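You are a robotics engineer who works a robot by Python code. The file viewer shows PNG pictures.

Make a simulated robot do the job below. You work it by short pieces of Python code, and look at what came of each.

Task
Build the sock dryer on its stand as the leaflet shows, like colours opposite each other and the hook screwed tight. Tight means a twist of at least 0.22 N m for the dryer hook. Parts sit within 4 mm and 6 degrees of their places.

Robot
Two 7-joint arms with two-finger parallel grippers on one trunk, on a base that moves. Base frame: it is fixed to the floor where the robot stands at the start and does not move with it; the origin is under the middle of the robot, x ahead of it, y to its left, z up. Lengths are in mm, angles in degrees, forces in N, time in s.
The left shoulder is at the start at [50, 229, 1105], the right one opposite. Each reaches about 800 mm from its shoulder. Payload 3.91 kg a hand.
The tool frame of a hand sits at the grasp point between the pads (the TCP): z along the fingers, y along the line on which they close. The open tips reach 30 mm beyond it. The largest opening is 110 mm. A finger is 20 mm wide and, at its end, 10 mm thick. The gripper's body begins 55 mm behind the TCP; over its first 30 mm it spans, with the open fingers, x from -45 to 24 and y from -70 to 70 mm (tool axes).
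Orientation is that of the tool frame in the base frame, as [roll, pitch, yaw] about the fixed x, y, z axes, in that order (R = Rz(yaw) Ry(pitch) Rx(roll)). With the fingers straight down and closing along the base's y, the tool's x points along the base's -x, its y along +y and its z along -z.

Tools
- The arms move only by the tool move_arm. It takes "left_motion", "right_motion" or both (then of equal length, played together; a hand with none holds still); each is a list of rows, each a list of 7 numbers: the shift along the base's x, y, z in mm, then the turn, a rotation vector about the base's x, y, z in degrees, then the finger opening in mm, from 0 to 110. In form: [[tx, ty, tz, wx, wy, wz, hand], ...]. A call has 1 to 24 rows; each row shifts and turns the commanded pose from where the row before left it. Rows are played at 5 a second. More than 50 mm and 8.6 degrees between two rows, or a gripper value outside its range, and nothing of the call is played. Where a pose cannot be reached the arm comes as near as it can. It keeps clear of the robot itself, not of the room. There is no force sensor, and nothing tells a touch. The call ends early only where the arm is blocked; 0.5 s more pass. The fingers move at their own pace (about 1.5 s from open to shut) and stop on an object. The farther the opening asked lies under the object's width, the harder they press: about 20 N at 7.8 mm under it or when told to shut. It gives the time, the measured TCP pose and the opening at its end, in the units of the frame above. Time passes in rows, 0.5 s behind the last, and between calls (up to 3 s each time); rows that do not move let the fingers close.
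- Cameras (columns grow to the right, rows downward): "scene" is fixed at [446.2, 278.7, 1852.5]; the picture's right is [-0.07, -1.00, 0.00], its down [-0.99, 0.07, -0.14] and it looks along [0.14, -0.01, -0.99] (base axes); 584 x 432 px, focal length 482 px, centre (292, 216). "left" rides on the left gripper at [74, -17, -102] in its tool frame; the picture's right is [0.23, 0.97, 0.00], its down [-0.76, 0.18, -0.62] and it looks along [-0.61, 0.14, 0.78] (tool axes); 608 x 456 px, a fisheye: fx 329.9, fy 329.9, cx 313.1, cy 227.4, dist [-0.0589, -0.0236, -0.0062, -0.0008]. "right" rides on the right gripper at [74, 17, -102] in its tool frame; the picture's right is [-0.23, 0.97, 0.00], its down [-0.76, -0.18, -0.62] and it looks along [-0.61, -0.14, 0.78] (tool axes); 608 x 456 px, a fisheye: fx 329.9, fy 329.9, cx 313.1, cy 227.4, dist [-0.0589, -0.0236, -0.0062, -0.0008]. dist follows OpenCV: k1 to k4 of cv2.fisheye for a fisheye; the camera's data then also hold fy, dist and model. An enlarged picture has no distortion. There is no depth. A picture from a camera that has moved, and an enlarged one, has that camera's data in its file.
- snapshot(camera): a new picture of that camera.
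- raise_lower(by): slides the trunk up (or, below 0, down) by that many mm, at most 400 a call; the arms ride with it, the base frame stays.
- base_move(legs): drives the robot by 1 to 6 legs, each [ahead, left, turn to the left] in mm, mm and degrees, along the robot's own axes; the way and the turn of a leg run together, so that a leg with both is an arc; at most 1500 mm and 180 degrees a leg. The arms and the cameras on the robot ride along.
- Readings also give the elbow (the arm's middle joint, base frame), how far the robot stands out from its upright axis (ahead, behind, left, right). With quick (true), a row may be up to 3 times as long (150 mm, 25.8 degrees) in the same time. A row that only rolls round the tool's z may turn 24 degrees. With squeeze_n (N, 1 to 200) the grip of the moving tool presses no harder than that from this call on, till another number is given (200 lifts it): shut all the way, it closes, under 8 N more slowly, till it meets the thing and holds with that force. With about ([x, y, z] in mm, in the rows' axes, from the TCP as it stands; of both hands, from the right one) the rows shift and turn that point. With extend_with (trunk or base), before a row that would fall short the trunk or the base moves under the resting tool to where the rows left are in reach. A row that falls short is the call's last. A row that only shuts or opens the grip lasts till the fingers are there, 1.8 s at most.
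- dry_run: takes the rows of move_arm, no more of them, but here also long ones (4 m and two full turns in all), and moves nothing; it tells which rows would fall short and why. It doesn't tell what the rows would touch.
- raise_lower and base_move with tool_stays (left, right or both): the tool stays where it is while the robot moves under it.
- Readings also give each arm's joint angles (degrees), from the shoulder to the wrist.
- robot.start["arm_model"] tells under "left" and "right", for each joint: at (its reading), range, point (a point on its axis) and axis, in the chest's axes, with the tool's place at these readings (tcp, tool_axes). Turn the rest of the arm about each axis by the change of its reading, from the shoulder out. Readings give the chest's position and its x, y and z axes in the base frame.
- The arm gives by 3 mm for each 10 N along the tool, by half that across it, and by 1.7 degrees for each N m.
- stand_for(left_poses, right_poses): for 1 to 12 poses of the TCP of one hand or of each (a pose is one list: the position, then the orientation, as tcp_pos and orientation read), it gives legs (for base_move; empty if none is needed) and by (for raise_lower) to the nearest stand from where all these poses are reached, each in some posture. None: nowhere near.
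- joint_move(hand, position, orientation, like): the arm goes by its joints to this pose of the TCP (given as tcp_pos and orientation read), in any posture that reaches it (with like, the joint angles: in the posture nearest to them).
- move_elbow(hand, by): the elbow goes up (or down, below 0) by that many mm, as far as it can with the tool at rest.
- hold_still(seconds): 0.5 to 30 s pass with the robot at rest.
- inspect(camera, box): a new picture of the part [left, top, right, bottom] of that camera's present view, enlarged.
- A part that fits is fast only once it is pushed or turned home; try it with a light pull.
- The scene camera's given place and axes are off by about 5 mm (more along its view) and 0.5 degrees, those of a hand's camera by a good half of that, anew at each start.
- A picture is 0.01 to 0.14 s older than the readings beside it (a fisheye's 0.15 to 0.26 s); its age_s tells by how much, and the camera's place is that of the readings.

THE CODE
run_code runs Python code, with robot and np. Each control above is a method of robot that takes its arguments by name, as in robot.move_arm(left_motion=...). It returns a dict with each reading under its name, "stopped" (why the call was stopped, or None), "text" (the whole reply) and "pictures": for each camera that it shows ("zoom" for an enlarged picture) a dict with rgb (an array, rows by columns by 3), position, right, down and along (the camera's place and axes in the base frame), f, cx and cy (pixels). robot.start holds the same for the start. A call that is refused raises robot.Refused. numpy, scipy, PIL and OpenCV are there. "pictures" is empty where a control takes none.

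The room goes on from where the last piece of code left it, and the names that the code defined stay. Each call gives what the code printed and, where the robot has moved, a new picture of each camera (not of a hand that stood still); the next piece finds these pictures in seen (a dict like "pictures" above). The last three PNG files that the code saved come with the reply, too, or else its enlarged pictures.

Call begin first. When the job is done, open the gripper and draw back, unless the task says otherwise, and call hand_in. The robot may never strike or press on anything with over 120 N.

Request:
begin()

```text
The code runs in /workdir/runs/start0.
clock: 0.0
left_tcp_pos: [398.7, 339.5, 1155.4]
left_orientation: [-180.0, 0.0, 180.0]
left_grip_width: 110.2
left_joint angles: [-16.4, 130.9, 33.4, 96.2, 130.1, -95.5, 26.3]
left_elbow: [125.3, 456.4, 1303.2]
right_tcp_pos: [350.7, -34.0, 1187.8]
right_orientation: [-180.0, 0.0, 180.0]
right_grip_width: 110.1
right_joint angles: [115.4, 16.8, -68.6, 92.7, -61.5, 115.2, -92.8]
right_elbow: [320.7, -299.1, 1239.2]
trunk travel left (down, up): [-325.0, 178.0]
robot x, y, heading: [1.9, -1.3, 0.2]
stands out: [445.0, 295.0, 530.0, 366.0]
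chest position: [0.5, -0.1, 1104.8]
chest axes: [[1.0, 0.0, 0.0], [0.0, 1.0, 0.0], [0.0, 0.0, 1.0]]
at 0 s; pictures: scene, right, left
```

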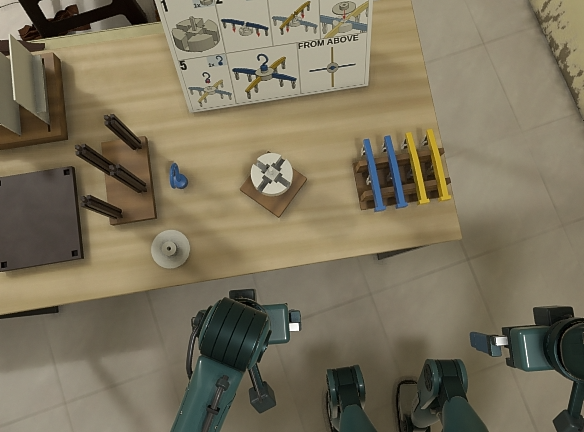

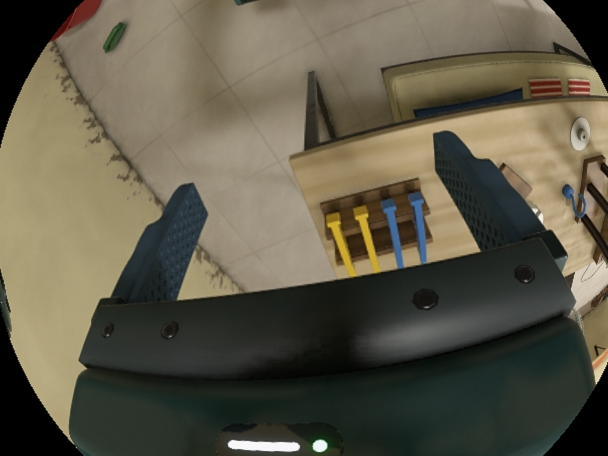

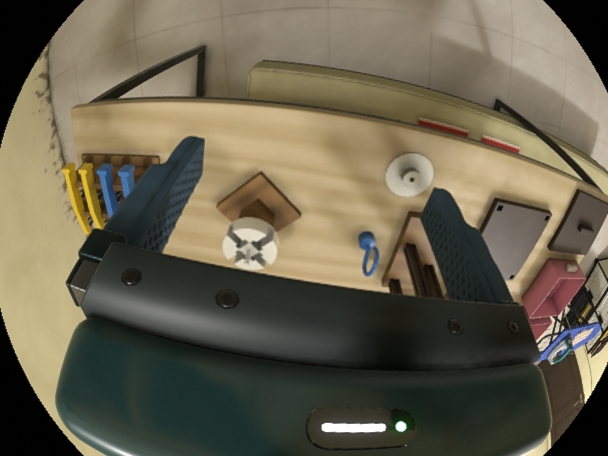

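```python
import json
from PIL import Image
print({k:(v if k not in('pictures',) else None) for k,v in robot.start.items()})
r=robot.inspect(camera="scene", box=[150,0,380,120])
print(r['text'])
z=r['pictures']['zoom']
print({k:(v if k!='rgb' else v.shape) for k,v in z.items()})
Image.fromarray(z['rgb']).save('leaf.png')
r=robot.inspect(camera="scene", box=[225,130,325,230])
Image.fromarray(r['pictures']['zoom']['rgb']).save('hub.png')
r=robot.inspect(camera="scene", box=[345,115,465,225])
Image.fromarray(r['pictures']['zoom']['rgb']).save('arms.png')
```

```text
{'stopped': None, 'text': 'clock: 0.0\nleft_tcp_pos: [398.7, 339.5, 1155.4]\nleft_orientation: [-180.0, 0.0, 180.0]\nleft_grip_width: 110.2\nleft_joint angles: [-16.4, 130.9, 33.4, 96.2, 130.1, -95.5, 26.3]\nleft_elbow: [125.3, 456.4, 1303.2]\nright_tcp_pos: [350.7, -34.0, 1187.8]\nright_orientation: [-180.0, 0.0, 180.0]\nright_grip_width: 110.1\nright_joint angles: [115.4, 16.8, -68.6, 92.7, -61.5, 115.2, -92.8]\nright_elbow: [320.7, -299.1, 1239.2]\ntrunk travel left (down, up): [-325.0, 178.0]\nrobot x, y, heading: [1.9, -1.3, 0.2]\nstands out: [445.0, 295.0, 530.0, 366.0]\nchest position: [0.5, -0.1, 1104.8]\nchest axes: [[1.0, 0.0, 0.0], [0.0, 1.0, 0.0], [0.0, 0.0, 1.0]]', 'clock': 0.0, 'left_tcp_pos': [398.7, 339.5, 1155.4], 'left_orientation': [-180.0, 0.0, 180.0], 'left_grip_width': 110.2, 'left_joint angles': [-16.4, 130.9, 33.4, 96.2, 130.1, -95.5, 26.3], 'left_elbow': [125.3, 456.4, 1303.2], 'right_tcp_pos': [350.7, -34.0, 1187.8], 'right_orientation': [-180.0, 0.0, 180.0], 'right_grip_width': 110.1, 'right_joint angles': [115.4, 16.8, -68.6, 92.7, -61.5, 115.2, -92.8], 'right_elbow': [320.7, -299.1, 1239.2], 'trunk travel left (down, up)': [-325.0, 178.0], 'robot x, y, heading': [1.9, -1.3, 0.2], 'stands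 out': [445.0, 295.0, 530.0, 366.0], 'chest position': [0.5, -0.1, 1104.8], 'chest axes': [[1.0, 0.0, 0.0], [0.0, 1.0, 0.0], [0.0, 0.0, 1.0]], 'pictures': None, 'arm_model': {'left': {'at': [-16.38, 130.85, 33.45, 96.17, 130.12, -95.5, 26.26], 'range': [[-66.0, 170.0], [-23.0, 147.0], [-147.0, 147.0], [2.0, 144.0], [-164.0, 164.0], [-115.0, 115.0], [-172.0, 172.0]], 'point': [[50.0, 164.6, 0.0], [50.0, 229.0, 0.0], [67.2, 299.3, 58.4], [125.6, 456.3, 197.8], [216.9, 428.3, 219.9], [399.1, 338.6, 239.5], [399.1, 338.6, 184.5]], 'axis': [[0.0, -1.0, 0.0], [0.9594, 0.0, -0.2821], [-0.1845, -0.7564, -0.6275], [0.3508, 0.5458, -0.761], [-0.893, 0.4397, -0.0962], [-0.4418, -0.8971, -0.0003], [-0.0005, -0.0001, 1.0]], 'slides': [False, False, False, False, False, False, False], 'tcp': [399.2, 338.6, 49.5], 'tool_axes': [[-1.0, -0.0008, -0.0005], [-0.0008, 1.0, 0.0001], [0.0005, 0.0001, -1.0]]}, 'right': {'at': [115.43, 16.81, -68.56, 92.69, -61.53, 115.16, -92.84], 'range': [[-66.0, 170.0], [-23.0, 147.0], [-147.0, 147.0], [2.0, 144.0], [-164.0, 164.0], [-115.0, 115.0], [-172.0, 172.0]], 'point': [[50.0, -164.6, 0.0], [50.0, -229.0, 0.0], [130.4, -255.9, 38.2], [319.7, -300.8, 136.3], [341.5, -219.0, 185.8], [350.8, -34.7, 272.7], [350.8, -34.6, 217.7]], 'axis': [[0.0, -1.0, 0.0], [0.4293, 0.0, -0.9031], [0.8645, -0.2892, 0.411], [-0.4951, -0.3499, 0.7953], [0.0456, 0.9036, 0.4259], [-0.9987, 0.0504, -0.0002], [0.0002, 0.0007, -1.0]], 'slides': [False, False, False, False, False, False, False], 'tcp': [350.8, -34.5, 82.7], 'tool_axes': [[-1.0, 0.0008, -0.0002], [0.0008, 1.0, 0.0007], [0.0002, 0.0007, -1.0]]}}}
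2.54 times; it has an f, cx and cy of its own
{'position': array([ 446.2,  278.7, 1852.5]), 'right': array([-0.0742, -0.9972,  0.    ]), 'down': array([-0.9873,  0.0734, -0.1407]), 'along': array([ 0.1403, -0.0104, -0.99  ]), 'f': 1222.5, 'cx': 360.6, 'cy': 548.5, 'age_s': 0.093, 'rgb': (432, 584, 3)}
at 0 s; pictures: leaf.png, hub.png, arms.png
```

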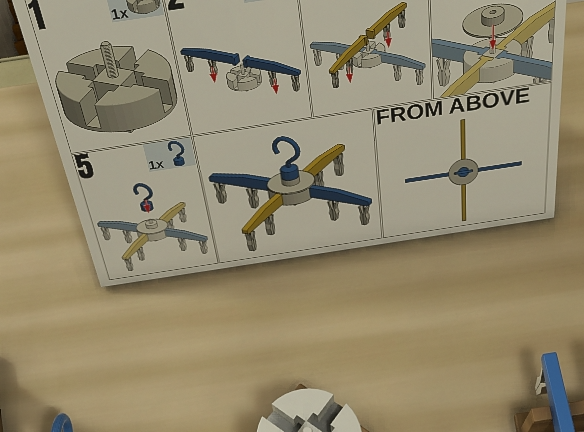

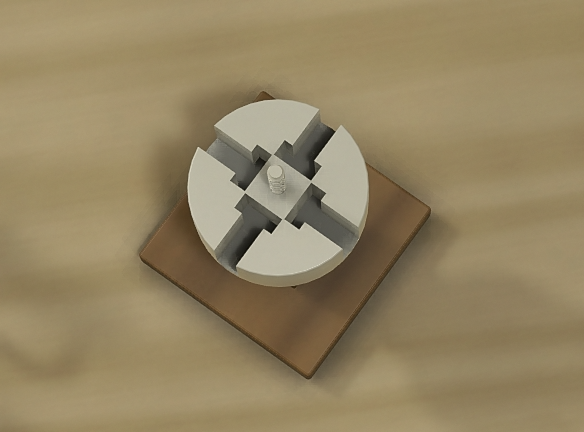

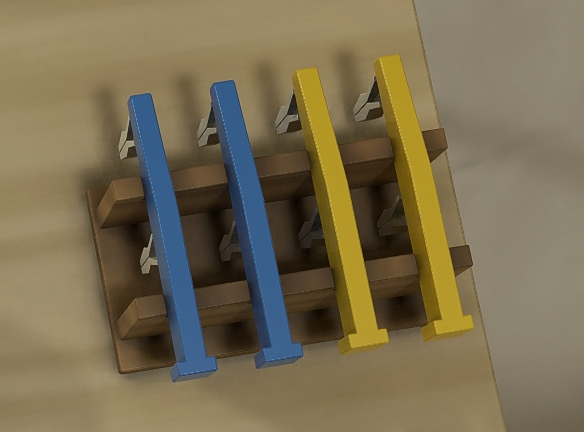

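```python
def zoom(cam, box, fn):
    r=robot.inspect(camera=cam, box=box)
    z=r['pictures']['zoom']
    Image.fromarray(z['rgb']).save(fn)
    return z
z1=zoom('scene',[155,0,275,80],'a.png')
z2=zoom('scene',[260,0,380,80],'b.png')
z3=zoom('scene',[120,150,240,280],'c.png')
```

```text
at 0 s; pictures: a.png, b.png, c.png
```

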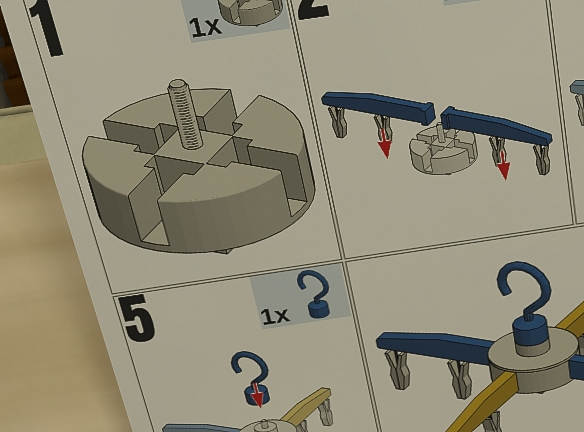

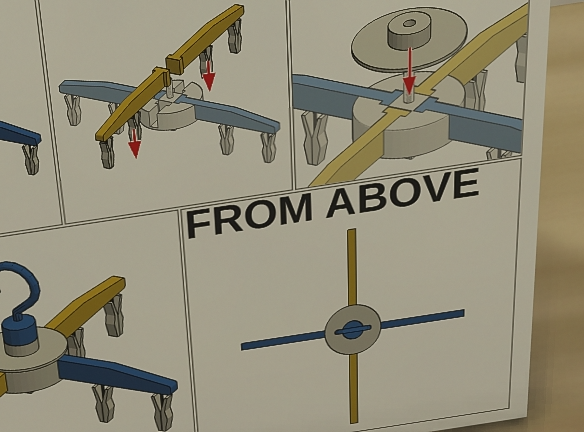

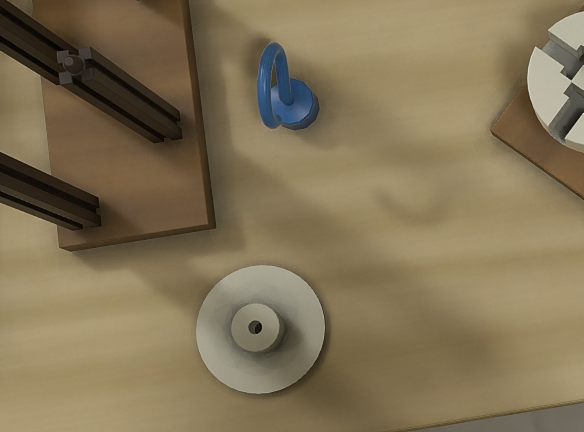

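```python
import cv2
from scipy.spatial.transform import Rotation as Rot
def ray(p,u,v):
    f=p['f']; fy=p.get('fy',f)
    if p.get('dist') is not None and 'model' in p:
        K=np.array([[f,0,p['cx']],[0,fy,p['cy']],[0,0,1.]])
        xy=cv2.fisheye.undistortPoints(np.array([[[u,v]]],float),K,np.array(p['dist'],float))[0,0]
    else:
        xy=np.array([(u-p['cx'])/f,(v-p['cy'])/fy])
    d=xy[0]*np.array(p['right'])+xy[1]*np.array(p['down'])+np.array(p['along'])
    return np.array(p['position'],float),d/np.linalg.norm(d)
def proj(p,X):
    X=np.atleast_2d(np.array(X,float))-np.array(p['position'])
    c=np.stack([X@np.array(p['right']),X@np.array(p['down']),X@np.array(p['along'])],1)
    f=p['f']; fy=p.get('fy',f)
    if p.get('dist') is not None and 'model' in p:
        r=np.hypot(c[:,0],c[:,1]); th=np.arctan2(r,c[:,2]); k=p['dist']
        td=th*(1+k[0]*th**2+k[1]*th**4+k[2]*th**6+k[3]*th**8)
        s=td/np.maximum(r,1e-9)
        return np.stack([p['cx']+f*c[:,0]*s,p['cy']+fy*c[:,1]*s],1)
    return np.stack([p['cx']+f*c[:,0]/c[:,2],p['cy']+fy*c[:,1]/c[:,2]],1)
def tri(*obs):
    A=np.zeros((3,3));b=np.zeros(3);rs=[]
    for p,u,v in obs:
        o,d=ray(p,u,v);M=np.eye(3)-np.outer(d,d);A+=M;b+=M@o;rs.append((o,d))
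    X=np.linalg.solve(A,b)
    return X.round(1),[round(float(np.linalg.norm(np.cross(X-o,d))),1) for o,d in rs]
def atz(p,u,v,z):
    o,d=ray(p,u,v);return (o+d*(z-o[2])/d[2]).round(1)
S0=robot.start['pictures']
for k in S0: print(k,{a:b for a,b in S0[k].items() if a!='rgb'})
print('cap',tri((S0['scene'],169,248),(S0['left'],412,180)))
print('hub',tri((S0['scene'],272,171),(S0['left'],248,252)))
print('corner',tri((S0['scene'],461,239),(S0['right'],290,156),(S0['left'],72,106)))
print('hook base',tri((S0['scene'],180,181),(S0['left'],367,241)))
print('yellow end',tri((S0['scene'],445,199),(S0['right'],333,217),(S0['left'],69,168)))
print('blue end',tri((S0['scene'],379,209),(S0['right'],416,197),(S0['left'],127,168)))
```

```text
scene {'position': array([ 446.2,  278.7, 1852.5]), 'right': array([-0.0742, -0.9972,  0.    ]), 'down': array([-0.9873,  0.0734, -0.1407]), 'along': array([ 0.1403, -0.0104, -0.99  ]), 'f': 481.5, 'cx': 292.0, 'cy': 216.0, 'age_s': 0.093}
right {'position': array([ 277.3,  -17.4, 1288.6]), 'right': array([0.228 , 0.9737, 0.0015]), 'down': array([ 0.7619, -0.1794,  0.6223]), 'along': array([ 0.6061, -0.1407, -0.7827]), 'f': 329.9, 'cx': 313.1, 'cy': 227.4, 'fy': 329.9, 'dist': array([-0.0589, -0.0236, -0.0062, -0.0008]), 'model': 'fisheye', 'age_s': 0.206}
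left {'position': array([ 325.9,  321.8, 1256.9]), 'right': array([-2.285e-01,  9.736e-01,  8.000e-04]), 'down': array([0.7622, 0.1784, 0.6223]), 'along': array([ 0.6056,  0.1428, -0.7828]), 'f': 329.9, 'cx': 313.1, 'cy': 227.4, 'fy': 329.9, 'dist': array([-0.0589, -0.0236, -0.0062, -0.0008]), 'model': 'fisheye', 'age_s': 0.168}
cap (array([544.7, 541.4, 799.9]), [0.2, 0.2])
hub (array([678. , 302.4, 891.8]), [0.1, 0.1])
corner (array([ 519.5, -113.7,  762.5]), [2.0, 1.8, 1.6])
hook base (array([694.4, 512.9, 791.9]), [0.1, 0.1])
yellow end (array([602.3, -57. , 852.8]), [2.3, 2.1, 3.5])
blue end (array([589.6,  83.6, 853.1]), [1.3, 1.6, 0.7])
at 0 s; pictures: none, as the robot has not moved
```

```python
ST={'r':robot.start}
def Rm(o): return Rot.from_euler('xyz',o,degrees=True)
def pose(h):
    r=ST['r']; return np.array(r[h+'_tcp_pos'],float),Rm(r[h+'_orientation'])
GR={'left':110,'right':110}
def upd(r,show=True):
    if 'left_tcp_pos' in r: ST['r']=r
    if show:
        print('t',r.get('clock'),'stopped',r['stopped'])
        for h in('left','right'):
            if h+'_tcp_pos' in r: print(' ',h,r[h+'_tcp_pos'],r[h+'_orientation'],r[h+'_grip_width'],r[h+'_joint angles'])
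    return r
def mkrows(dp,rv,g,step=40,ang=7.5,n=None):
    if n is None: n=int(max(1,np.ceil(np.linalg.norm(dp)/step),np.ceil(np.linalg.norm(rv)/ang)))
    return [list(map(float,np.r_[np.array(dp)/n,np.array(rv)/n,g])) for _ in range(n)]
def play(h,rows,show=True,**kw):
    r=None
    for i in range(0,len(rows),24):
        r=robot.move_arm(**{h+'_motion':rows[i:i+24]},**kw)
        upd(r,False)
        if r['stopped']: break
    GR[h]=rows[-1][6]
    upd(r,show)
    if r['stopped']: print(r['text'])
    return r
def rows_to(h,p=None,R=None,g=None,step=40,ang=7.5):
    p0,R0=pose(h)
    dp=np.zeros(3) if p is None else np.array(p,float)-p0
    rv=np.zeros(3) if R is None else (R*R0.inv()).as_rotvec(degrees=True)
    return mkrows(dp,rv,GR[h] if g is None else g,step,ang)
def go(h,p=None,R=None,g=None,step=40,ang=7.5,show=True,**kw):
    return play(h,rows_to(h,p,R,g,step,ang),show,**kw)
def rel(h,dp=(0,0,0),rv=(0,0,0),g=None,step=40,ang=7.5,show=True,**kw):
    return play(h,mkrows(np.array(dp,float),np.array(rv,float),GR[h] if g is None else g,step,ang),show,**kw)
DOWN=Rm([180,0,180])
def Rz(a): return Rot.from_euler('z',a,degrees=True)
def Ry(a): return Rot.from_euler('y',a,degrees=True)
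def Rx(a): return Rot.from_euler('x',a,degrees=True)
rows=rows_to('left',[520,300,1130],Ry(-45)*DOWN)
print(robot.dry_run(left_motion=rows)['text'])
r=play('left',rows)
print(r['text'])
```

```text
every row is in reach
t 1.9 stopped None
  left [520.5, 300.0, 1129.7] [180.0, 44.9, -179.8] 110.2 [-19.5, 129.6, 30.8, 111.0, 93.0, -48.6, 51.0]
  right [350.6, -34.1, 1187.9] [-180.0, 0.0, 180.0] 110.1 [115.4, 16.8, -68.6, 92.7, -61.5, 115.2, -92.8]
clock: 1.9
left_tcp_pos: [520.5, 300.0, 1129.7]
left_orientation: [180.0, 44.9, -179.8]
left_grip_width: 110.2
left_joint angles: [-19.5, 129.6, 30.8, 111.0, 93.0, -48.6, 51.0]
left_elbow: [136.9, 458.7, 1290.1]
right_tcp_pos: [350.6, -34.1, 1187.9]
right_orientation: [-180.0, 0.0, 180.0]
right_grip_width: 110.1
right_joint angles: [115.4, 16.8, -68.6, 92.7, -61.5, 115.2, -92.8]
right_elbow: [320.7, -299.1, 1239.2]
left joints allow a turn about the tool's z of: [220.0, -120.0]
trunk travel left (down, up): [-325.0, 178.0]
robot x, y, heading: [1.9, -1.3, 0.2]
stands out: [549.0, 295.0, 536.0, 366.0]
chest position: [0.4, -0.1, 1104.8]
chest axes: [[1.0, 0.0, 0.0001], [0.0, 1.0, 0.0], [-0.0001, 0.0, 1.0]]
at 2 s; pictures: scene, left
```

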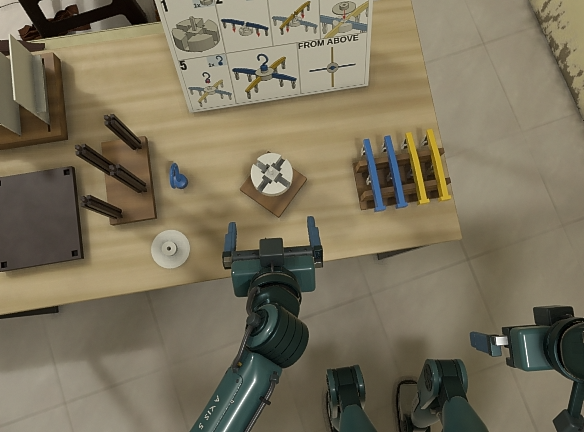

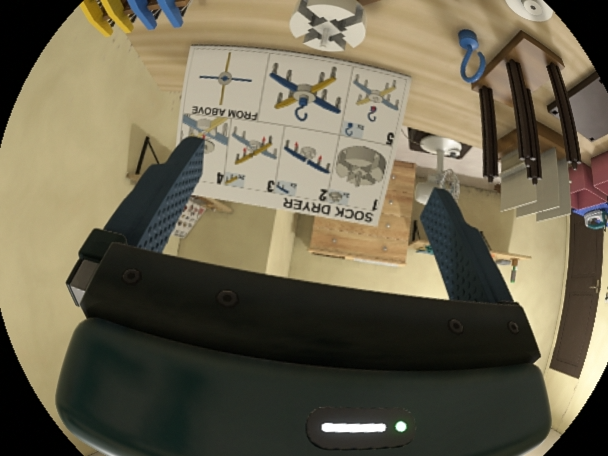

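```python
def zoomr(cam,box,fn):
    z=zoom(cam,box,fn); Image.fromarray(z['rgb'][::-1,::-1]).save(fn); return z
zoomr('left',[165,35,420,235],'a.png')
zoomr('left',[280,120,400,230],'b.png')
zoomr('left',[170,100,290,215],'c.png')
```

```text
at 2 s; pictures: a.png, b.png, c.png
```

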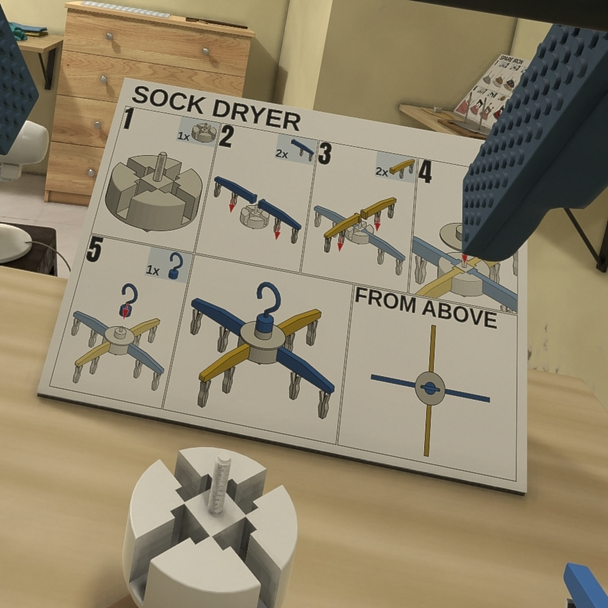

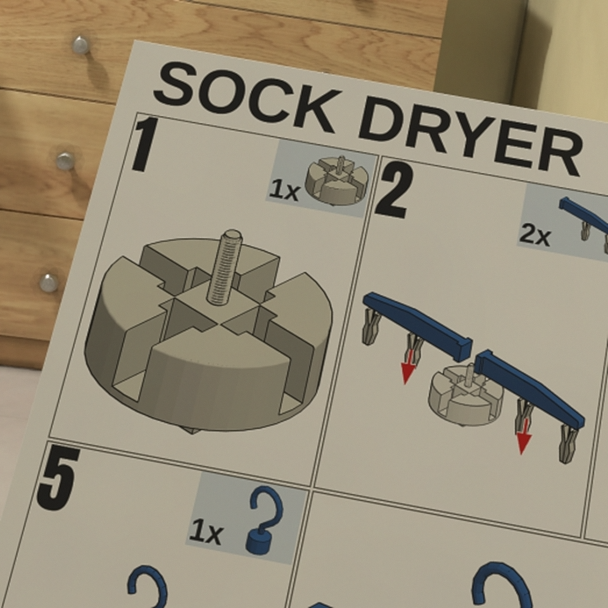

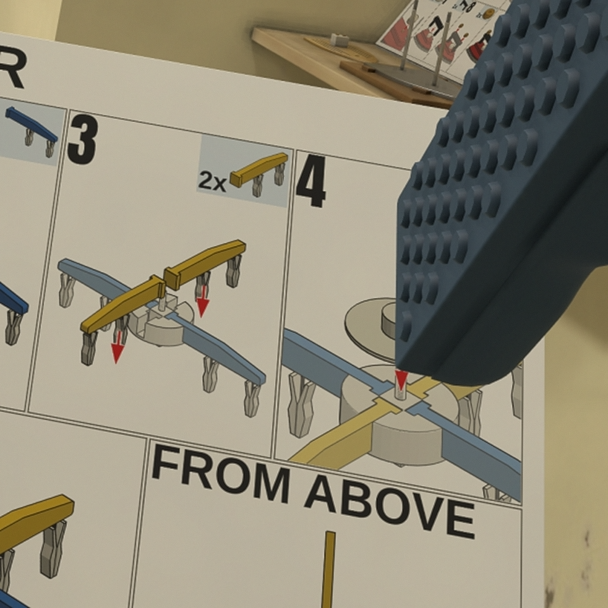

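```python
print('shelf corner',tri((S0['left'],260,62),(S0['right'],383,68)))
print('table edge',atz(S0['scene'],461,239,765),atz(S0['scene'],0,311,765),atz(S0['scene'],230,275,765))
print('leg foot',tri((S0['left'],205,45),(S0['right'],311,70)))
print('leaflet bottom',atz(S0['scene'],191,112,765),atz(S0['scene'],369,86,765))
L1=seen['left']
print('posts',tri((S0['scene'],86,201),(L1,490,177)),tri((S0['scene'],108,118),(L1,530,178)),tri((S0['scene'],113,169),(L1,530,178)))
def P(p,yaw): return list(map(float,p))+[180.0,0.0,float((yaw+360)%360-180)]
hub=np.array([678,302.])
rp=[P([655,-50,850],7),P([645,90,850],7)]+[P(list(hub+67*np.array([np.cos(np.radians(a)),np.sin(np.radians(a))]))+[875],a) for a in (50.5,140.5,230.5,320.5)]
lp=[P([545,541,790],0),P([694,513,790],0),P([678,302,900],0),P([678,302,960],90)]
print(robot.stand_for(left_poses=lp,right_poses=rp)['text'])
zoom('scene',[300,330,500,432],'a.png');
```

```text
shelf corner (array([540.9, 184.3,  99.3]), [4.4, 4.4])
table edge [ 519.4 -110.7  765. ] [436.1 929.2 765. ] [477.4 415.8 765. ]
leg foot (array([528.9, -82.9, -75.9]), [1.5, 1.5])
leaflet bottom [864.5 486.  765. ] [897.4  62.  765. ]
posts (array([ 646.7,  568.4, 1032.2]), [61.5, 61.5]) (array([756.8, 626.8, 973.7]), [35.6, 35.6]) (array([ 675.2,  587.6, 1001.9]), [1.7, 1.7])
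legs: [[150.0, 375.0, 0.0]]
by: 0.0
at 2 s; pictures: scene, a.png
```

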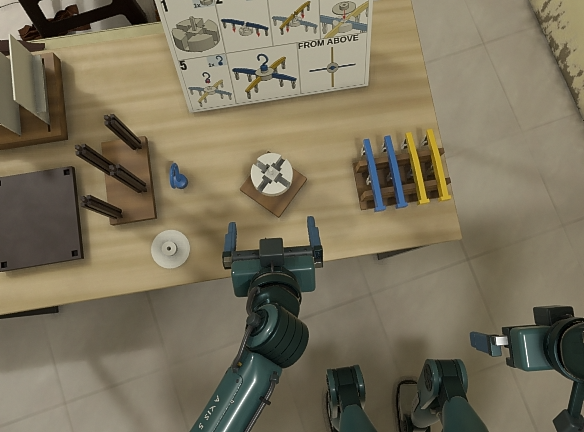

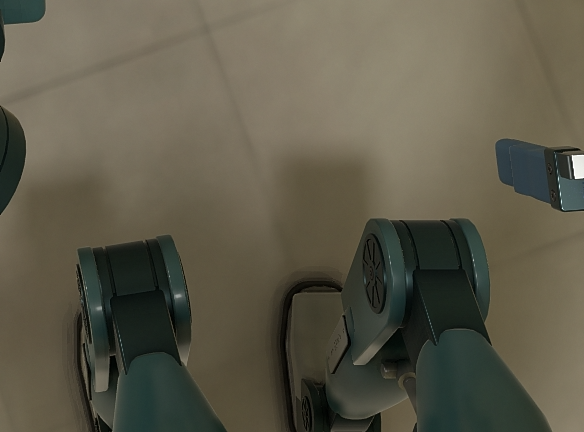

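```python
from scipy.optimize import least_squares
AM=robot.start['arm_model']
def fk(h,q,chest=np.zeros(3),all=False):
    m=AM[h]; R=np.eye(3); t=np.zeros(3); pts=[]
    for i in range(7):
        a=np.array(m['axis'][i]); a=a/np.linalg.norm(a); p=np.array(m['point'][i])
        pts.append(R@p+t+chest)
        Ri=Rot.from_rotvec(a*np.radians(q[i]-m['at'][i])).as_matrix()
        t=t+R@(p-Ri@p); R=R@Ri
    P_=R@np.array(m['tcp'])+t+chest
    Rt=Rot.from_matrix(R@np.array(m['tool_axes']).T)
    return (P_,Rt,np.array(pts)) if all else (P_,Rt)
print(fk('left',ST['r']['left_joint angles'],np.array([0,0,1105]))[0],fk('left',ST['r']['left_joint angles'])[1].as_euler('xyz',degrees=True))
def ik(h,p,R,chest,q0,w=0.02):
    rg=np.array(AM[h]['range']); mid=rg.mean(1); half=(rg[:,1]-rg[:,0])/2
    def f(q):
        P_,Rt=fk(h,q,chest)
        return np.r_[P_-p,3*(Rt*R.inv()).as_rotvec(degrees=True),w*50*((q-mid)/half)**3]
    s=least_squares(f,np.clip(q0,rg[:,0]+1,rg[:,1]-1),bounds=(rg[:,0],rg[:,1]))
    return s.x,np.linalg.norm(s.fun[:6]),np.min(np.minimum(s.x-rg[:,0],rg[:,1]-s.x))
for ch in ([180,300,1105],[200,300,1200],[200,200,1200]):
    print(ch)
    for h in ('right','left'):
        q0=np.array(ST['r'][h+'_joint angles'])
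        for pp in (rp if h=='right' else lp+rp):
            q,e,mg=ik(h,np.array(pp[:3])+[0,0,30],Rm(pp[3:]),np.array(ch,float),q0)
            print(' ',h,np.round(pp[:3]),round((pp[5]+180)%360),q.round(0),round(e,1),round(mg))
```

```text
[ 520.40742333  299.57382633 1129.40256508] [ 179.92603468   44.88832821 -179.90932506]
[180, 300, 1105]
  right [655. -50. 850.] 7 [  89.   62.  -95.   95.  -91.   84. -154.] 0.0 18
  right [645.  90. 850.] 7 [  92.   47. -100.  102.  -90.   82. -132.] 0.0 33
  right [721. 354. 875.] 50 [  90.   -4.  -92.   54.  -90.   88. -172.] 4.2 0
  right [626. 345. 875.] 140 [ 140.  -16. -147.  113. -115.    8. -172.] 91.1 0
  right [635. 250. 875.] 230 [  98.   21. -102.   95.  -83.   80.   21.] 0.0 35
  right [730. 259. 875.] 320 [  95.   11. -101.   66.  -82.   83.  -87.] 0.0 32
  left [545. 541. 790.] 0 [-59. 135.  32. 122.  91. -49.  66.] 0.0 7
  left [694. 513. 790.] 0 [-66. 147.  37.  94. 112. -47.  44.] 25.6 0
  left [678. 302. 900.] 0 [-66. 147.  64. 106. 105. -52.  67.] 97.0 0
  left [678. 302. 960.] 90 [-66. 147.  73. 103. 107. -62. 156.] 88.6 0
  left [655. -50. 850.] 7 [-66. 147.  65. 120.  95. -22.  93.] 372.1 0
  left [645.  90. 850.] 7 [-66. 147.  63. 119.  97. -29.  89.] 254.7 0
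  left [721. 354. 875.] 50 [-66. 147.  58. 100. 106. -51. 109.] 87.1 0
  left [626. 345. 875.] 140 [-66. 147.  54. 100. 129. -51. 172.] 93.5 0
  left [635. 250. 875.] 230 [-66. 147.  63. 114. 101. -44. -54.] 125.0 0
  left [730. 259. 875.] 320 [-66. 147.  60. 105. 103. -41.  26.] 149.0 0
[200, 300, 1200]
  right [655. -50. 850.] 7 [  74.   62.  -93.   95.  -99.   74. -153.] 0.0 19
  right [645.  90. 850.] 7 [  78.   47.  -99.  102. -102.   75. -130.] 0.0 40
  right [721. 354. 875.] 50 [  82.   -4.  -99.   55.  -92.   79. -171.] 0.0 1
  right [626. 345. 875.] 140 [ 123.  -16. -147.  108. -118.   18. -172.] 75.1 0
  right [635. 250. 875.] 230 [  85.   22. -102.   96.  -97.   76.   25.] 0.0 39
  right [730. 259. 875.] 320 [ 83.  12. -99.  69. -92.  78. -83.] 0.0 35
  left [545. 541. 790.] 0 [-66. 147.  16. 120.  76. -26.  81.] 18.6 0
  left [694. 513. 790.] 0 [-66. 147.  24. 102. 105. -27.  50.] 71.7 0
  left [678. 302. 900.] 0 [-66. 147.  52. 112.  98. -38.  71.] 119.0 0
  left [678. 302. 960.] 90 [-66. 147.  60. 110. 102. -47. 160.] 98.9 0
  left [655. -50. 850.] 7 [-66. 147.  58. 123.  89. -19.  97.] 401.1 0
  left [645.  90. 850.] 7 [-66. 147.  54. 122.  90. -23.  93.] 286.0 0
  left [721. 354. 875.] 50 [-66. 147.  46. 106. 101. -36. 113.] 112.2 0
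  left [626. 345. 875.] 140 [-66. 147.  40. 108. 130. -31. 172.] 108.1 0
  left [635. 250. 875.] 230 [-66. 147.  51. 119.  93. -32. -50.] 153.5 0
  left [730. 259. 875.] 320 [-66. 147.  50. 110.  98. -30.  29.] 174.5 0
[200, 200, 1200]
  right [655. -50. 850.] 7 [  78.   51.  -97.   99. -101.   75. -137.] 0.0 35
  right [645.  90. 850.] 7 [  81.   31. -102.   97. -100.   75. -118.] 0.0 40
  right [721. 354. 875.] 50 [  80.  -23. -100.   33.  -92.   77. -172.] 14.2 0
  right [626. 345. 875.] 140 [ 119.  -23. -147.   96. -116.    8. -172.] 87.8 0
  right [635. 250. 875.] 230 [  84.    4. -101.   82.  -95.   77.   28.] 0.0 27
  right [730. 259. 875.] 320 [ 81.  -6. -97.  50. -93.  80. -84.] 0.0 17
  left [545. 541. 790.] 0 [-66. 130.  15. 113.  81. -33.  57.] 0.0 0
  left [694. 513. 790.] 0 [-66. 147.  15.  94. 121. -25.  29.] 43.0 0
  left [678. 302. 900.] 0 [-66. 147.  47. 107. 102. -46.  63.] 57.9 0
  left [678. 302. 960.] 90 [-66. 147.  57. 104. 105. -59. 152.] 37.7 0
  left [655. -50. 850.] 7 [-66. 147.  55. 122.  90. -22.  94.] 319.5 0
  left [645.  90. 850.] 7 [-66. 147.  50. 120.  91. -27.  89.] 210.2 0
  left [721. 354. 875.] 50 [-66. 147.  40.  99. 107. -41. 103.] 59.1 0
  left [626. 345. 875.] 140 [-66. 147.  36. 103. 126. -40. 172.] 58.6 0
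  left [635. 250. 875.] 230 [-66. 147.  46. 116.  95. -39. -55.] 86.8 0
  left [730. 259. 875.] 320 [-66. 147.  45. 105. 102. -36.  22.] 112.5 0
at 2 s; pictures: none, as the robot has not moved
```

```python
rng=np.random.default_rng(0)
def best_ik(h,p,R,ch,n=12):
    rg=np.array(AM[h]['range']); out=[]
    for i in range(n):
        q0=rg[:,0]+rng.random(7)*(rg[:,1]-rg[:,0])
        q,e,mg=ik(h,np.array(p,float),R,np.array(ch,float),q0)
        if e<1 and not any(np.abs(q-o[0]).max()<10 for o in out): out.append((q,mg))
    return sorted(out,key=lambda o:-o[1])
for q,mg in best_ik('left',[600,400,1050],Rz(30)*DOWN,[170,250,1150],20):
    print(q.round(),round(mg),fk('left',q,np.array([170,250,1150]),True)[2][3].round())
```

```text
[ 113.   40. -103.  106.  -72.   88.  -86.] 27 [ 452.  662. 1246.]
[ 112.   40. -100.  106.  107.  -89.   95.] 26 [ 454.  663. 1238.]
[-53. 145.  60. 106. 117. -76.  89.] 2 [ 435.  644. 1301.]
[-52. 145.  58. 106. -62.  76. -91.] 2 [ 434.  642. 1306.]
at 2 s; pictures: none, as the robot has not moved
```

```python
QL=np.array([100,35,-103,100,-75,85,-86.]);QR=np.array([90,35,-100,95,-90,80,-100.])
for ch in ([180,280,1150],[200,330,1150]):
    print(ch)
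    for h in ('right','left'):
        for pp in (rp if h=='right' else lp+rp):
            res=[]
            for j7 in (-120,0,120):
                q0=(QL if h=='left' else QR).copy(); q0[6]=j7
                res.append(ik(h,np.array(pp[:3])+[0,0,20],Rm(pp[3:]),np.array(ch,float),q0))
            q,e,mg=min(res,key=lambda o:o[1]-o[2]*.01)
            print(' ',h,np.round(pp[:3]),round((pp[5]+180)%360),q.round(0),round(e,1),round(mg))
```

```text
[180, 280, 1150]
  right [655. -50. 850.] 7 [  81.   59.  -95.   94.  -95.   78. -151.] 0.0 21
  right [645.  90. 850.] 7 [  85.   43. -100.   99.  -96.   78. -130.] 0.0 37
  right [721. 354. 875.] 50 [ 104.  -21. -147.   44.  -30.   64.  172.] 1.0 0
  right [626. 345. 875.] 140 [  89.    2. -101.   79.  -89.   79.  116.] 0.0 25
  right [635. 250. 875.] 230 [  90.   18. -102.   91.  -90.   78.   23.] 0.0 37
  right [730. 259. 875.] 320 [ 84.   8. -93.  61.  87. -84.  93.] 0.0 31
  left [545. 541. 790.] 0 [  67.   63.  -93.  118. -111.   75. -122.] 0.0 26
  left [694. 513. 790.] 0 [  77.   40.  -97.   82.  -98.   73. -137.] 0.0 35
  left [678. 302. 900.] 0 [  92.   13. -101.   79.  -86.   80. -115.] 0.0 35
  left [678. 302. 960.] 90 [ 101.   13. -102.   80.  -78.   83.  -26.] 0.0 32
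  left [655. -50. 850.] 7 [  75.  -23.  -90.   50. -106.   62.  -99.] 101.5 0
  left [645.  90. 850.] 7 [  78.  -23.  -90.   43. -101.   82. -106.] 10.2 0
  left [721. 354. 875.] 50 [  88.   17. -100.   71.  -88.   80.  -75.] 0.0 35
  left [626. 345. 875.] 140 [  90.   24. -102.   97.  -91.   78.   33.] 0.0 37
  left [635. 250. 875.] 230 [  90.    7. -102.   82.  -89.   78.  125.] 0.0 30
  left [730. 259. 875.] 320 [  86.   -0.  -97.   54.  -89.   82. -165.] 0.0 7
[200, 330, 1150]
  right [655. -50. 850.] 7 [  79.   67.  -92.   95.  -96.   79. -158.] 0.0 14
  right [645.  90. 850.] 7 [  83.   52.  -98.  104.  -97.   78. -134.] 0.0 37
  right [721. 354. 875.] 50 [  87.    3.  -99.   64.  -89.   81. -169.] 0.0 3
  right [626. 345. 875.] 140 [  91.   11. -102.   92.  -90.   78.  120.] 0.0 34
  right [635. 250. 875.] 230 [  90.   28. -102.  101.  -92.   78.   23.] 0.0 37
  right [730. 259. 875.] 320 [  89.   18. -100.   75.  -88.   79.  -84.] 0.0 36
  left [545. 541. 790.] 0 [  69.   56.  -97.  122. -113.   76. -111.] 0.0 22
  left [694. 513. 790.] 0 [  77.   37.  -99.   87. -100.   73. -128.] 0.0 42
  left [678. 302. 900.] 0 [  92.    6. -101.   77.  -85.   80. -110.] 0.0 29
  left [678. 302. 960.] 90 [ 101.    6. -101.   78.  -77.   83.  -20.] 0.0 29
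  left [655. -50. 850.] 7 [  73.  -23.  -90.   54. -109.   57.  -95.] 131.3 0
  left [645.  90. 850.] 7 [  77.  -23.  -90.   49. -103.   77. -100.] 35.6 0
  left [721. 354. 875.] 50 [  89.   11. -100.   72.  -88.   80.  -69.] 0.0 34
  left [626. 345. 875.] 140 [  91.   17. -103.   96.  -91.   78.   40.] 0.0 37
  left [635. 250. 875.] 230 [  89.   -1. -101.   78.  -89.   79.  130.] 0.0 22
  left [730. 259. 875.] 320 [  86.   -7.  -97.   50.  -89.   82. -162.] 0.0 10
at 2 s; pictures: none, as the robot has not moved
```

```python
q,e,mg=ik('left',np.array([390,230,1130.]),Rz(40)*DOWN,np.array([0,0,1105.]),QL); print(q.round(),e,mg)
try:
    r=upd(robot.joint_move(hand='left',position=[390,230,1130],orientation=[180,0,-140],like=list(map(float,q))))
    print(r['text'])
except robot.Refused as ex: print('refused',ex)
```

```text
[ 133.   51. -103.  105.  -59.  103.  -85.] 0.004149424892763199 12.398479791911612
t 7.2 stopped None
  left [390.8, 229.9, 1129.6] [179.9, 0.2, -140.2] 110.2 [128.6, 51.3, -98.1, 105.4, -60.8, 104.9, -84.0]
  right [350.7, -34.1, 1187.8] [-180.0, 0.0, 180.0] 110.1 [115.3, 16.8, -68.4, 92.7, -61.7, 115.3, -92.7]
clock: 7.2
left_tcp_pos: [390.8, 229.9, 1129.6]
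left_orientation: [179.9, 0.2, -140.2]
left_grip_width: 110.2
left_joint angles: [128.6, 51.3, -98.1, 105.4, -60.8, 104.9, -84.0]
left_elbow: [214.4, 453.3, 1233.4]
right_tcp_pos: [350.7, -34.1, 1187.8]
right_orientation: [-180.0, 0.0, 180.0]
right_grip_width: 110.1
right_joint angles: [115.3, 16.8, -68.4, 92.7, -61.7, 115.3, -92.7]
right_elbow: [320.7, -299.1, 1239.2]
trunk travel left (down, up): [-325.0, 178.0]
robot x, y, heading: [1.9, -1.3, 0.2]
stands out: [444.0, 295.0, 524.0, 366.0]
chest position: [0.6, -0.2, 1105.1]
chest axes: [[1.0, 0.0, -0.0001], [0.0, 1.0, 0.0001], [0.0001, -0.0001, 1.0]]
at 7 s; pictures: scene, left
```

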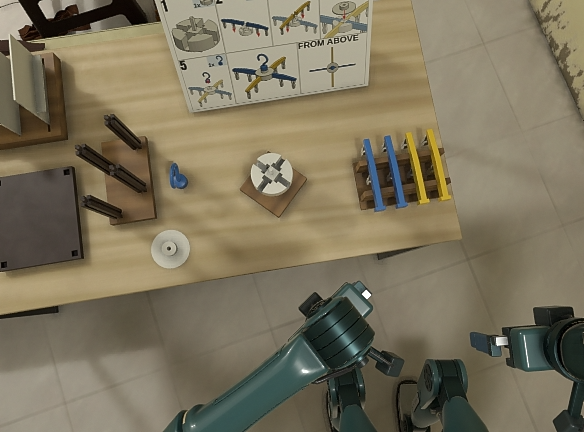

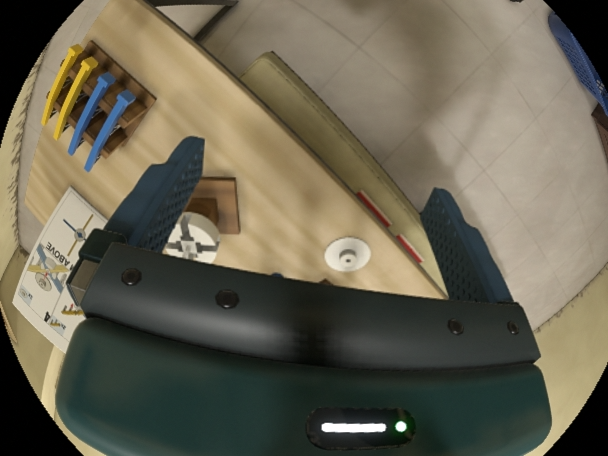

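```python
for uv in [(550,20),(575,70),(600,110)]:
    print(uv,[atz(seen['left'],*uv,z) for z in (0,400,800)])
zoomr('left',[430,0,608,170],'a.png');
```

```text
(550, 20) [array([-693.7,  634.2,    0. ]), array([-356.8,  483.2,  400. ]), array([-19.8, 332.3, 800. ])]
(575, 70) [array([-734.4,  942.7,    0. ]), array([-384.2,  691.6,  400. ]), array([-34. , 440.5, 800. ])]
(600, 110) [array([-907.2, 1264.2,    0. ]), array([-500.9,  908.7,  400. ]), array([-94.7, 553.3, 800. ])]
at 7 s; pictures: a.png
```

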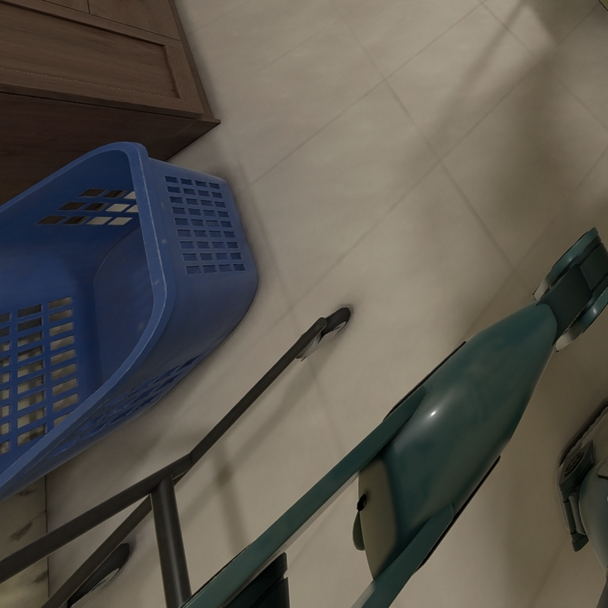

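```python
r=upd(robot.base_move(legs=[[190,345,0]]))
print(r['text'])
```

```text
t 10.8 stopped None
  left [580.6, 572.9, 1130.7] [180.0, 0.1, -140.2] 110.2 [128.6, 51.3, -98.0, 105.3, -60.7, 104.8, -84.0]
  right [541.2, 309.5, 1187.9] [-180.0, 0.0, 179.9] 110.1 [115.3, 16.8, -68.4, 92.7, -61.6, 115.3, -92.8]
clock: 10.8
left_tcp_pos: [580.6, 572.9, 1130.7]
left_orientation: [180.0, 0.1, -140.2]
left_grip_width: 110.2
left_joint angles: [128.6, 51.3, -98.0, 105.3, -60.7, 104.8, -84.0]
left_elbow: [406.5, 801.3, 1232.5]
right_tcp_pos: [541.2, 309.5, 1187.9]
right_orientation: [-180.0, 0.0, 179.9]
right_grip_width: 110.1
right_joint angles: [115.3, 16.8, -68.4, 92.7, -61.6, 115.3, -92.8]
right_elbow: [510.9, 41.9, 1240.9]
trunk travel left (down, up): [-325.0, 178.0]
robot x, y, heading: [188.6, 347.7, -0.1]
stands out: [444.0, 295.0, 524.0, 366.0]
chest position: [190.0, 343.1, 1106.0]
chest axes: [[1.0, -0.0015, 0.0002], [0.0015, 1.0, 0.0003], [-0.0002, -0.0003, 1.0]]
at 11 s; pictures: scene, right, left
```

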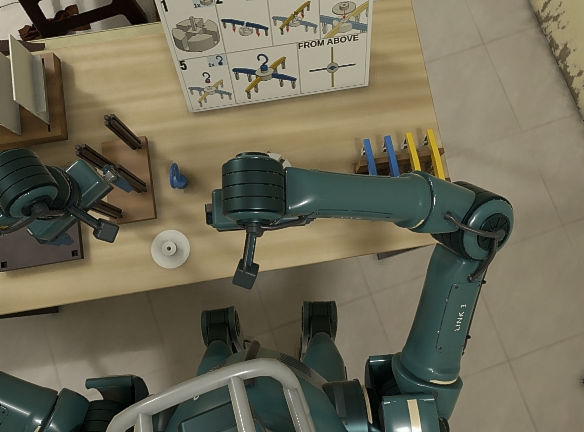

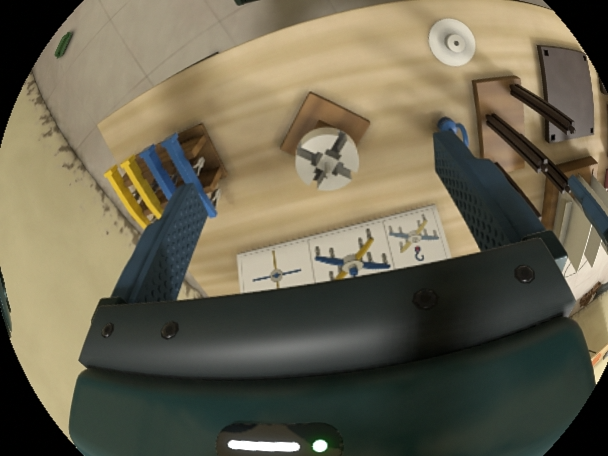

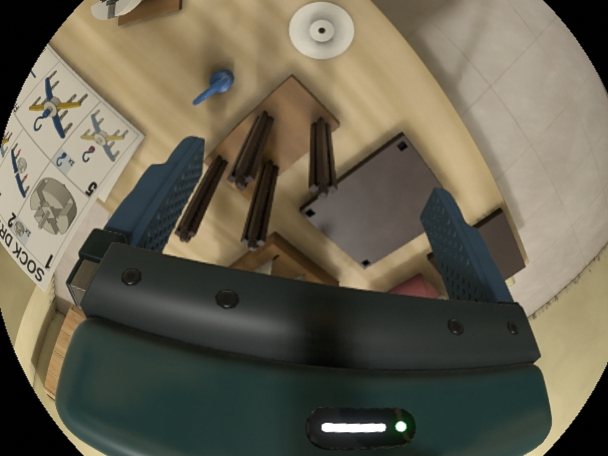

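```python
V={}
def look(cam,X,half,name,rot=True,base=None):
    p=base if base is not None else robot.snapshot(camera=cam)['pictures'][cam]
    u,v=proj(p,X)[0]
    H,W=p['rgb'].shape[:2]
    box=[int(max(0,u-half)),int(max(0,v-half)),int(min(W,u+half)),int(min(H,v+half))]
    z=robot.inspect(camera=cam,box=box)['pictures']['zoom']
    if cam!='scene': z['tcp']=pose(cam)
    z['cam']=cam
    V[name]=z
    Image.fromarray(z['rgb']).save(name+'.png')
    return z
def dirv(a): return np.array([np.cos(np.radians(a)),np.sin(np.radians(a)),0])
HUB=np.array([678,302,880.])
r=go('right',HUB+40*dirv(-39.5)+[0,0,110],Rz(-39.5)*DOWN)
z=look('right',HUB,55,'h1'); print({k:v for k,v in z.items() if k!='rgb'})
```

```text
t 12.8 stopped None
  left [580.7, 573.3, 1130.7] [180.0, 0.2, -140.2] 110.2 [128.6, 51.3, -98.0, 105.2, -60.7, 105.0, -84.0]
  right [706.4, 275.8, 990.5] [-179.9, -0.2, 140.4] 110.1 [103.9, 19.1, -97.3, 77.9, -76.4, 90.3, -82.4]
{'position': array([ 662.2,  334.7, 1090.3]), 'right': array([ 0.7976,  0.6032, -0.0012]), 'down': array([ 0.4732, -0.6244,  0.6215]), 'along': array([ 0.3741, -0.4963, -0.7835]), 'f': 1231.6, 'cx': 357.7, 'cy': 1030.9, 'age_s': 0.211, 'tcp': (array([706.4, 275.8, 990.5]), Rotation.from_matrix(array([[-7.70508549e-01,  6.37418325e-01, -3.80210322e-03],
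                            [ 6.37420106e-01,  7.70515953e-01,  8.80222944e-04],
                            [ 3.49065142e-03, -1.74531773e-03, -9.99992385e-01]]))), 'cam': 'right'}
at 13 s; pictures: scene, right, h1.png
```

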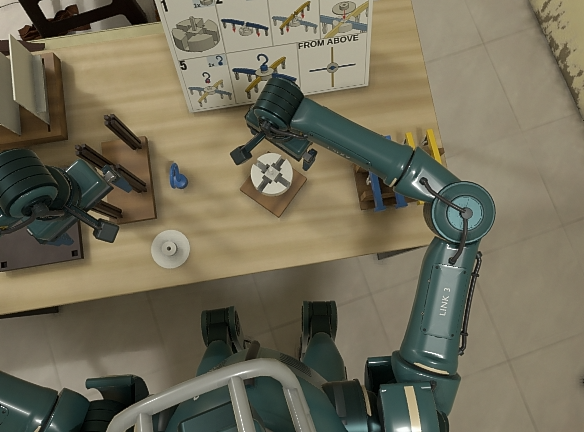

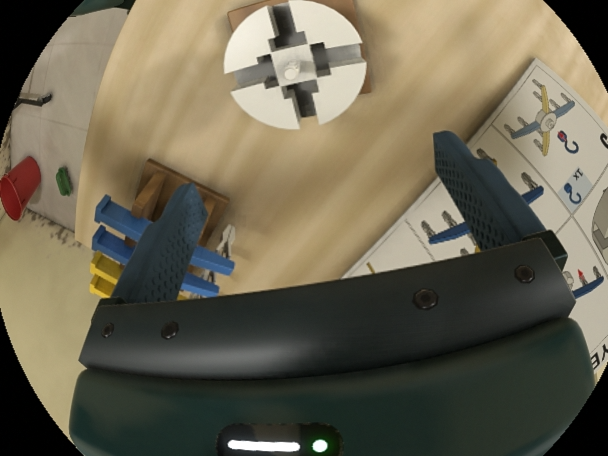

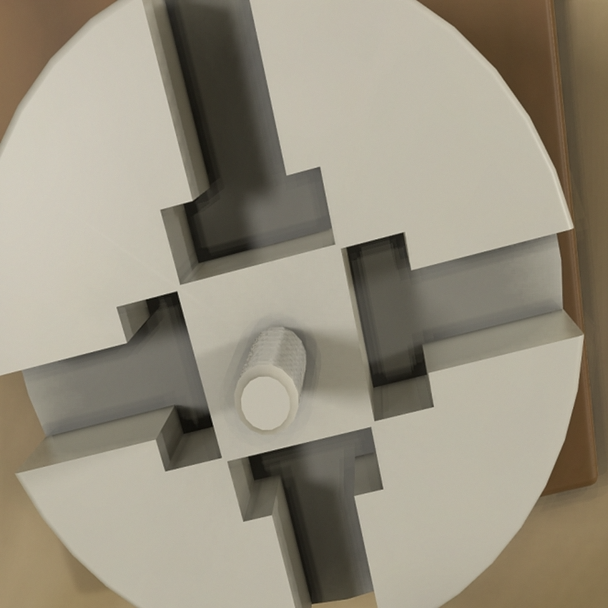

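```python
z=look('right',HUB,72,'h1')
r=go('right',HUB+20*dirv(-129.5)+[0,0,110],Rz(-129.5)*DOWN)
z=look('right',HUB,75,'h2')
r=go('right',HUB+20*dirv(-219.5)+[0,0,110],Rz(-219.5)*DOWN)
z=look('right',HUB,75,'h3')
```

```text
t 15.6 stopped None
  left [580.9, 573.4, 1130.6] [180.0, 0.1, -140.2] 110.2 [128.7, 51.3, -98.0, 105.2, -60.7, 105.0, -84.0]
  right [667.5, 287.9, 991.6] [179.9, 0.0, 50.6] 110.1 [110.6, 20.0, -104.4, 87.9, -70.4, 84.1, 13.7]
t 18.5 stopped None
  left [581.4, 572.3, 1129.3] [180.0, 0.1, -140.2] 110.2 [128.5, 51.4, -98.1, 105.5, -60.8, 104.7, -84.0]
  right [663.2, 313.8, 989.0] [179.8, 0.0, -39.9] 110.1 [116.3, 13.9, -112.7, 85.8, -62.7, 77.7, 103.5]
at 19 s; pictures: scene, right, h1.png, h2.png, h3.png
```

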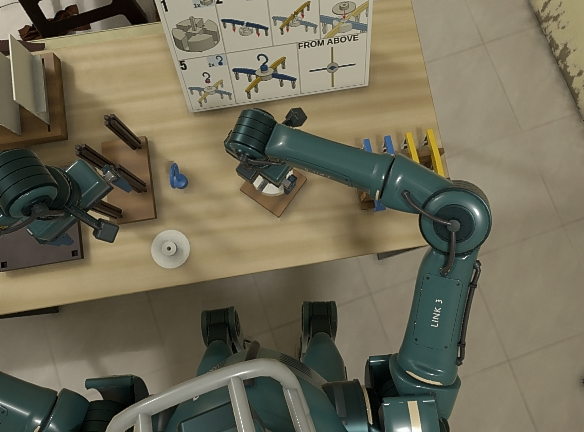

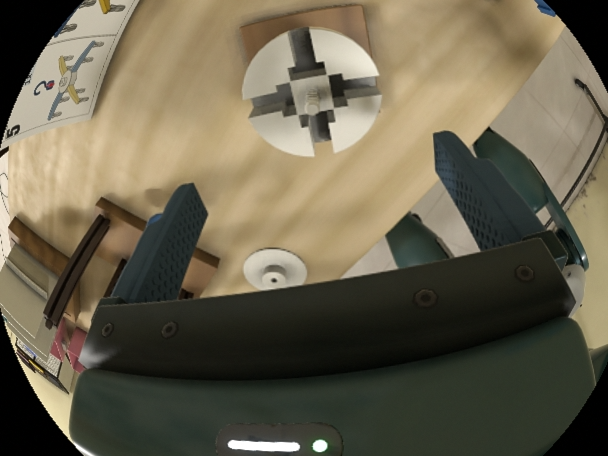

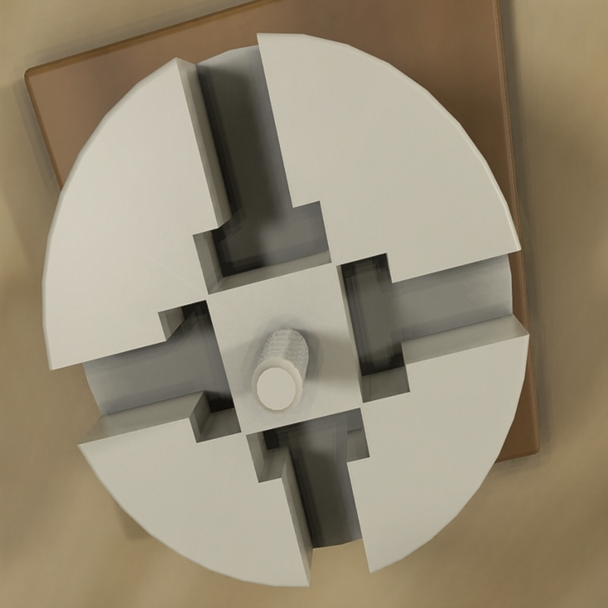

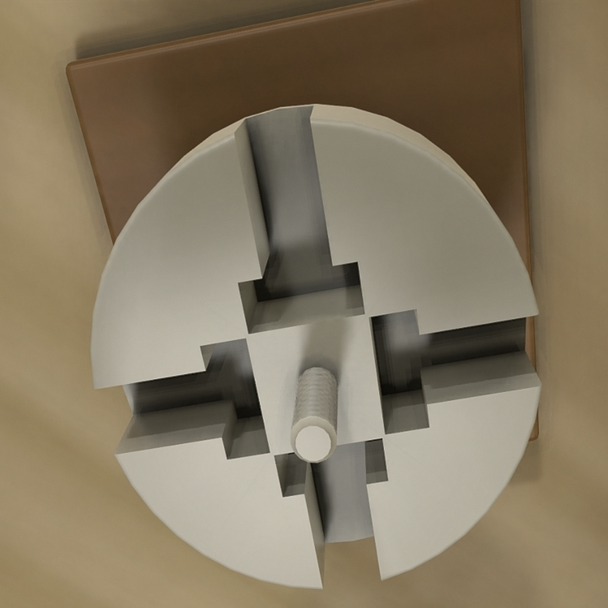

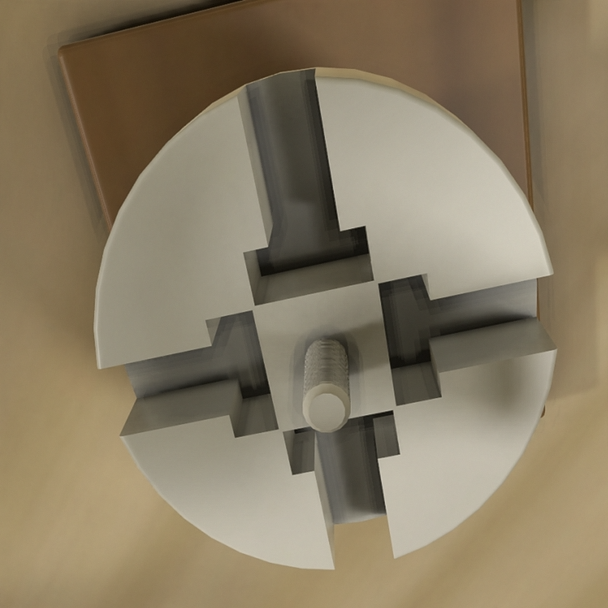

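```python
r=go('right',HUB+[-20,-20,120],Rz(-90)*DOWN,show=False)
r=go('right',HUB+[-35,0,70],Ry(-25)*DOWN)
z=look('right',HUB,85,'h4')
print(robot.dry_run(right_motion=rows_to('right',HUB+20*dirv(50.5)+[0,0,110],Rz(50.5)*DOWN))['text'])
r=go('right',HUB+20*dirv(45)+[0,0,110],Rz(45)*DOWN)
z=look('right',HUB,75,'h5')
```

```text
t 25.5 stopped None
  left [581.3, 572.3, 1129.3] [180.0, 0.1, -140.2] 110.2 [128.4, 51.4, -98.1, 105.6, -60.9, 104.7, -83.9]
  right [643.4, 302.5, 949.2] [-179.9, 25.1, 179.8] 110.1 [107.9, 22.4, -106.1, 112.0, -103.5, 75.4, -87.6]
every row is in reach
t 27.3 stopped None
  left [581.4, 572.3, 1129.3] [180.0, 0.1, -140.2] 110.2 [128.4, 51.4, -98.1, 105.6, -60.9, 104.7, -83.9]
  right [691.8, 315.6, 990.9] [179.9, -0.2, -135.0] 110.1 [104.3, 14.0, -97.5, 77.6, -75.4, 89.4, -162.5]
at 27 s; pictures: scene, right, h4.png, h5.png
```

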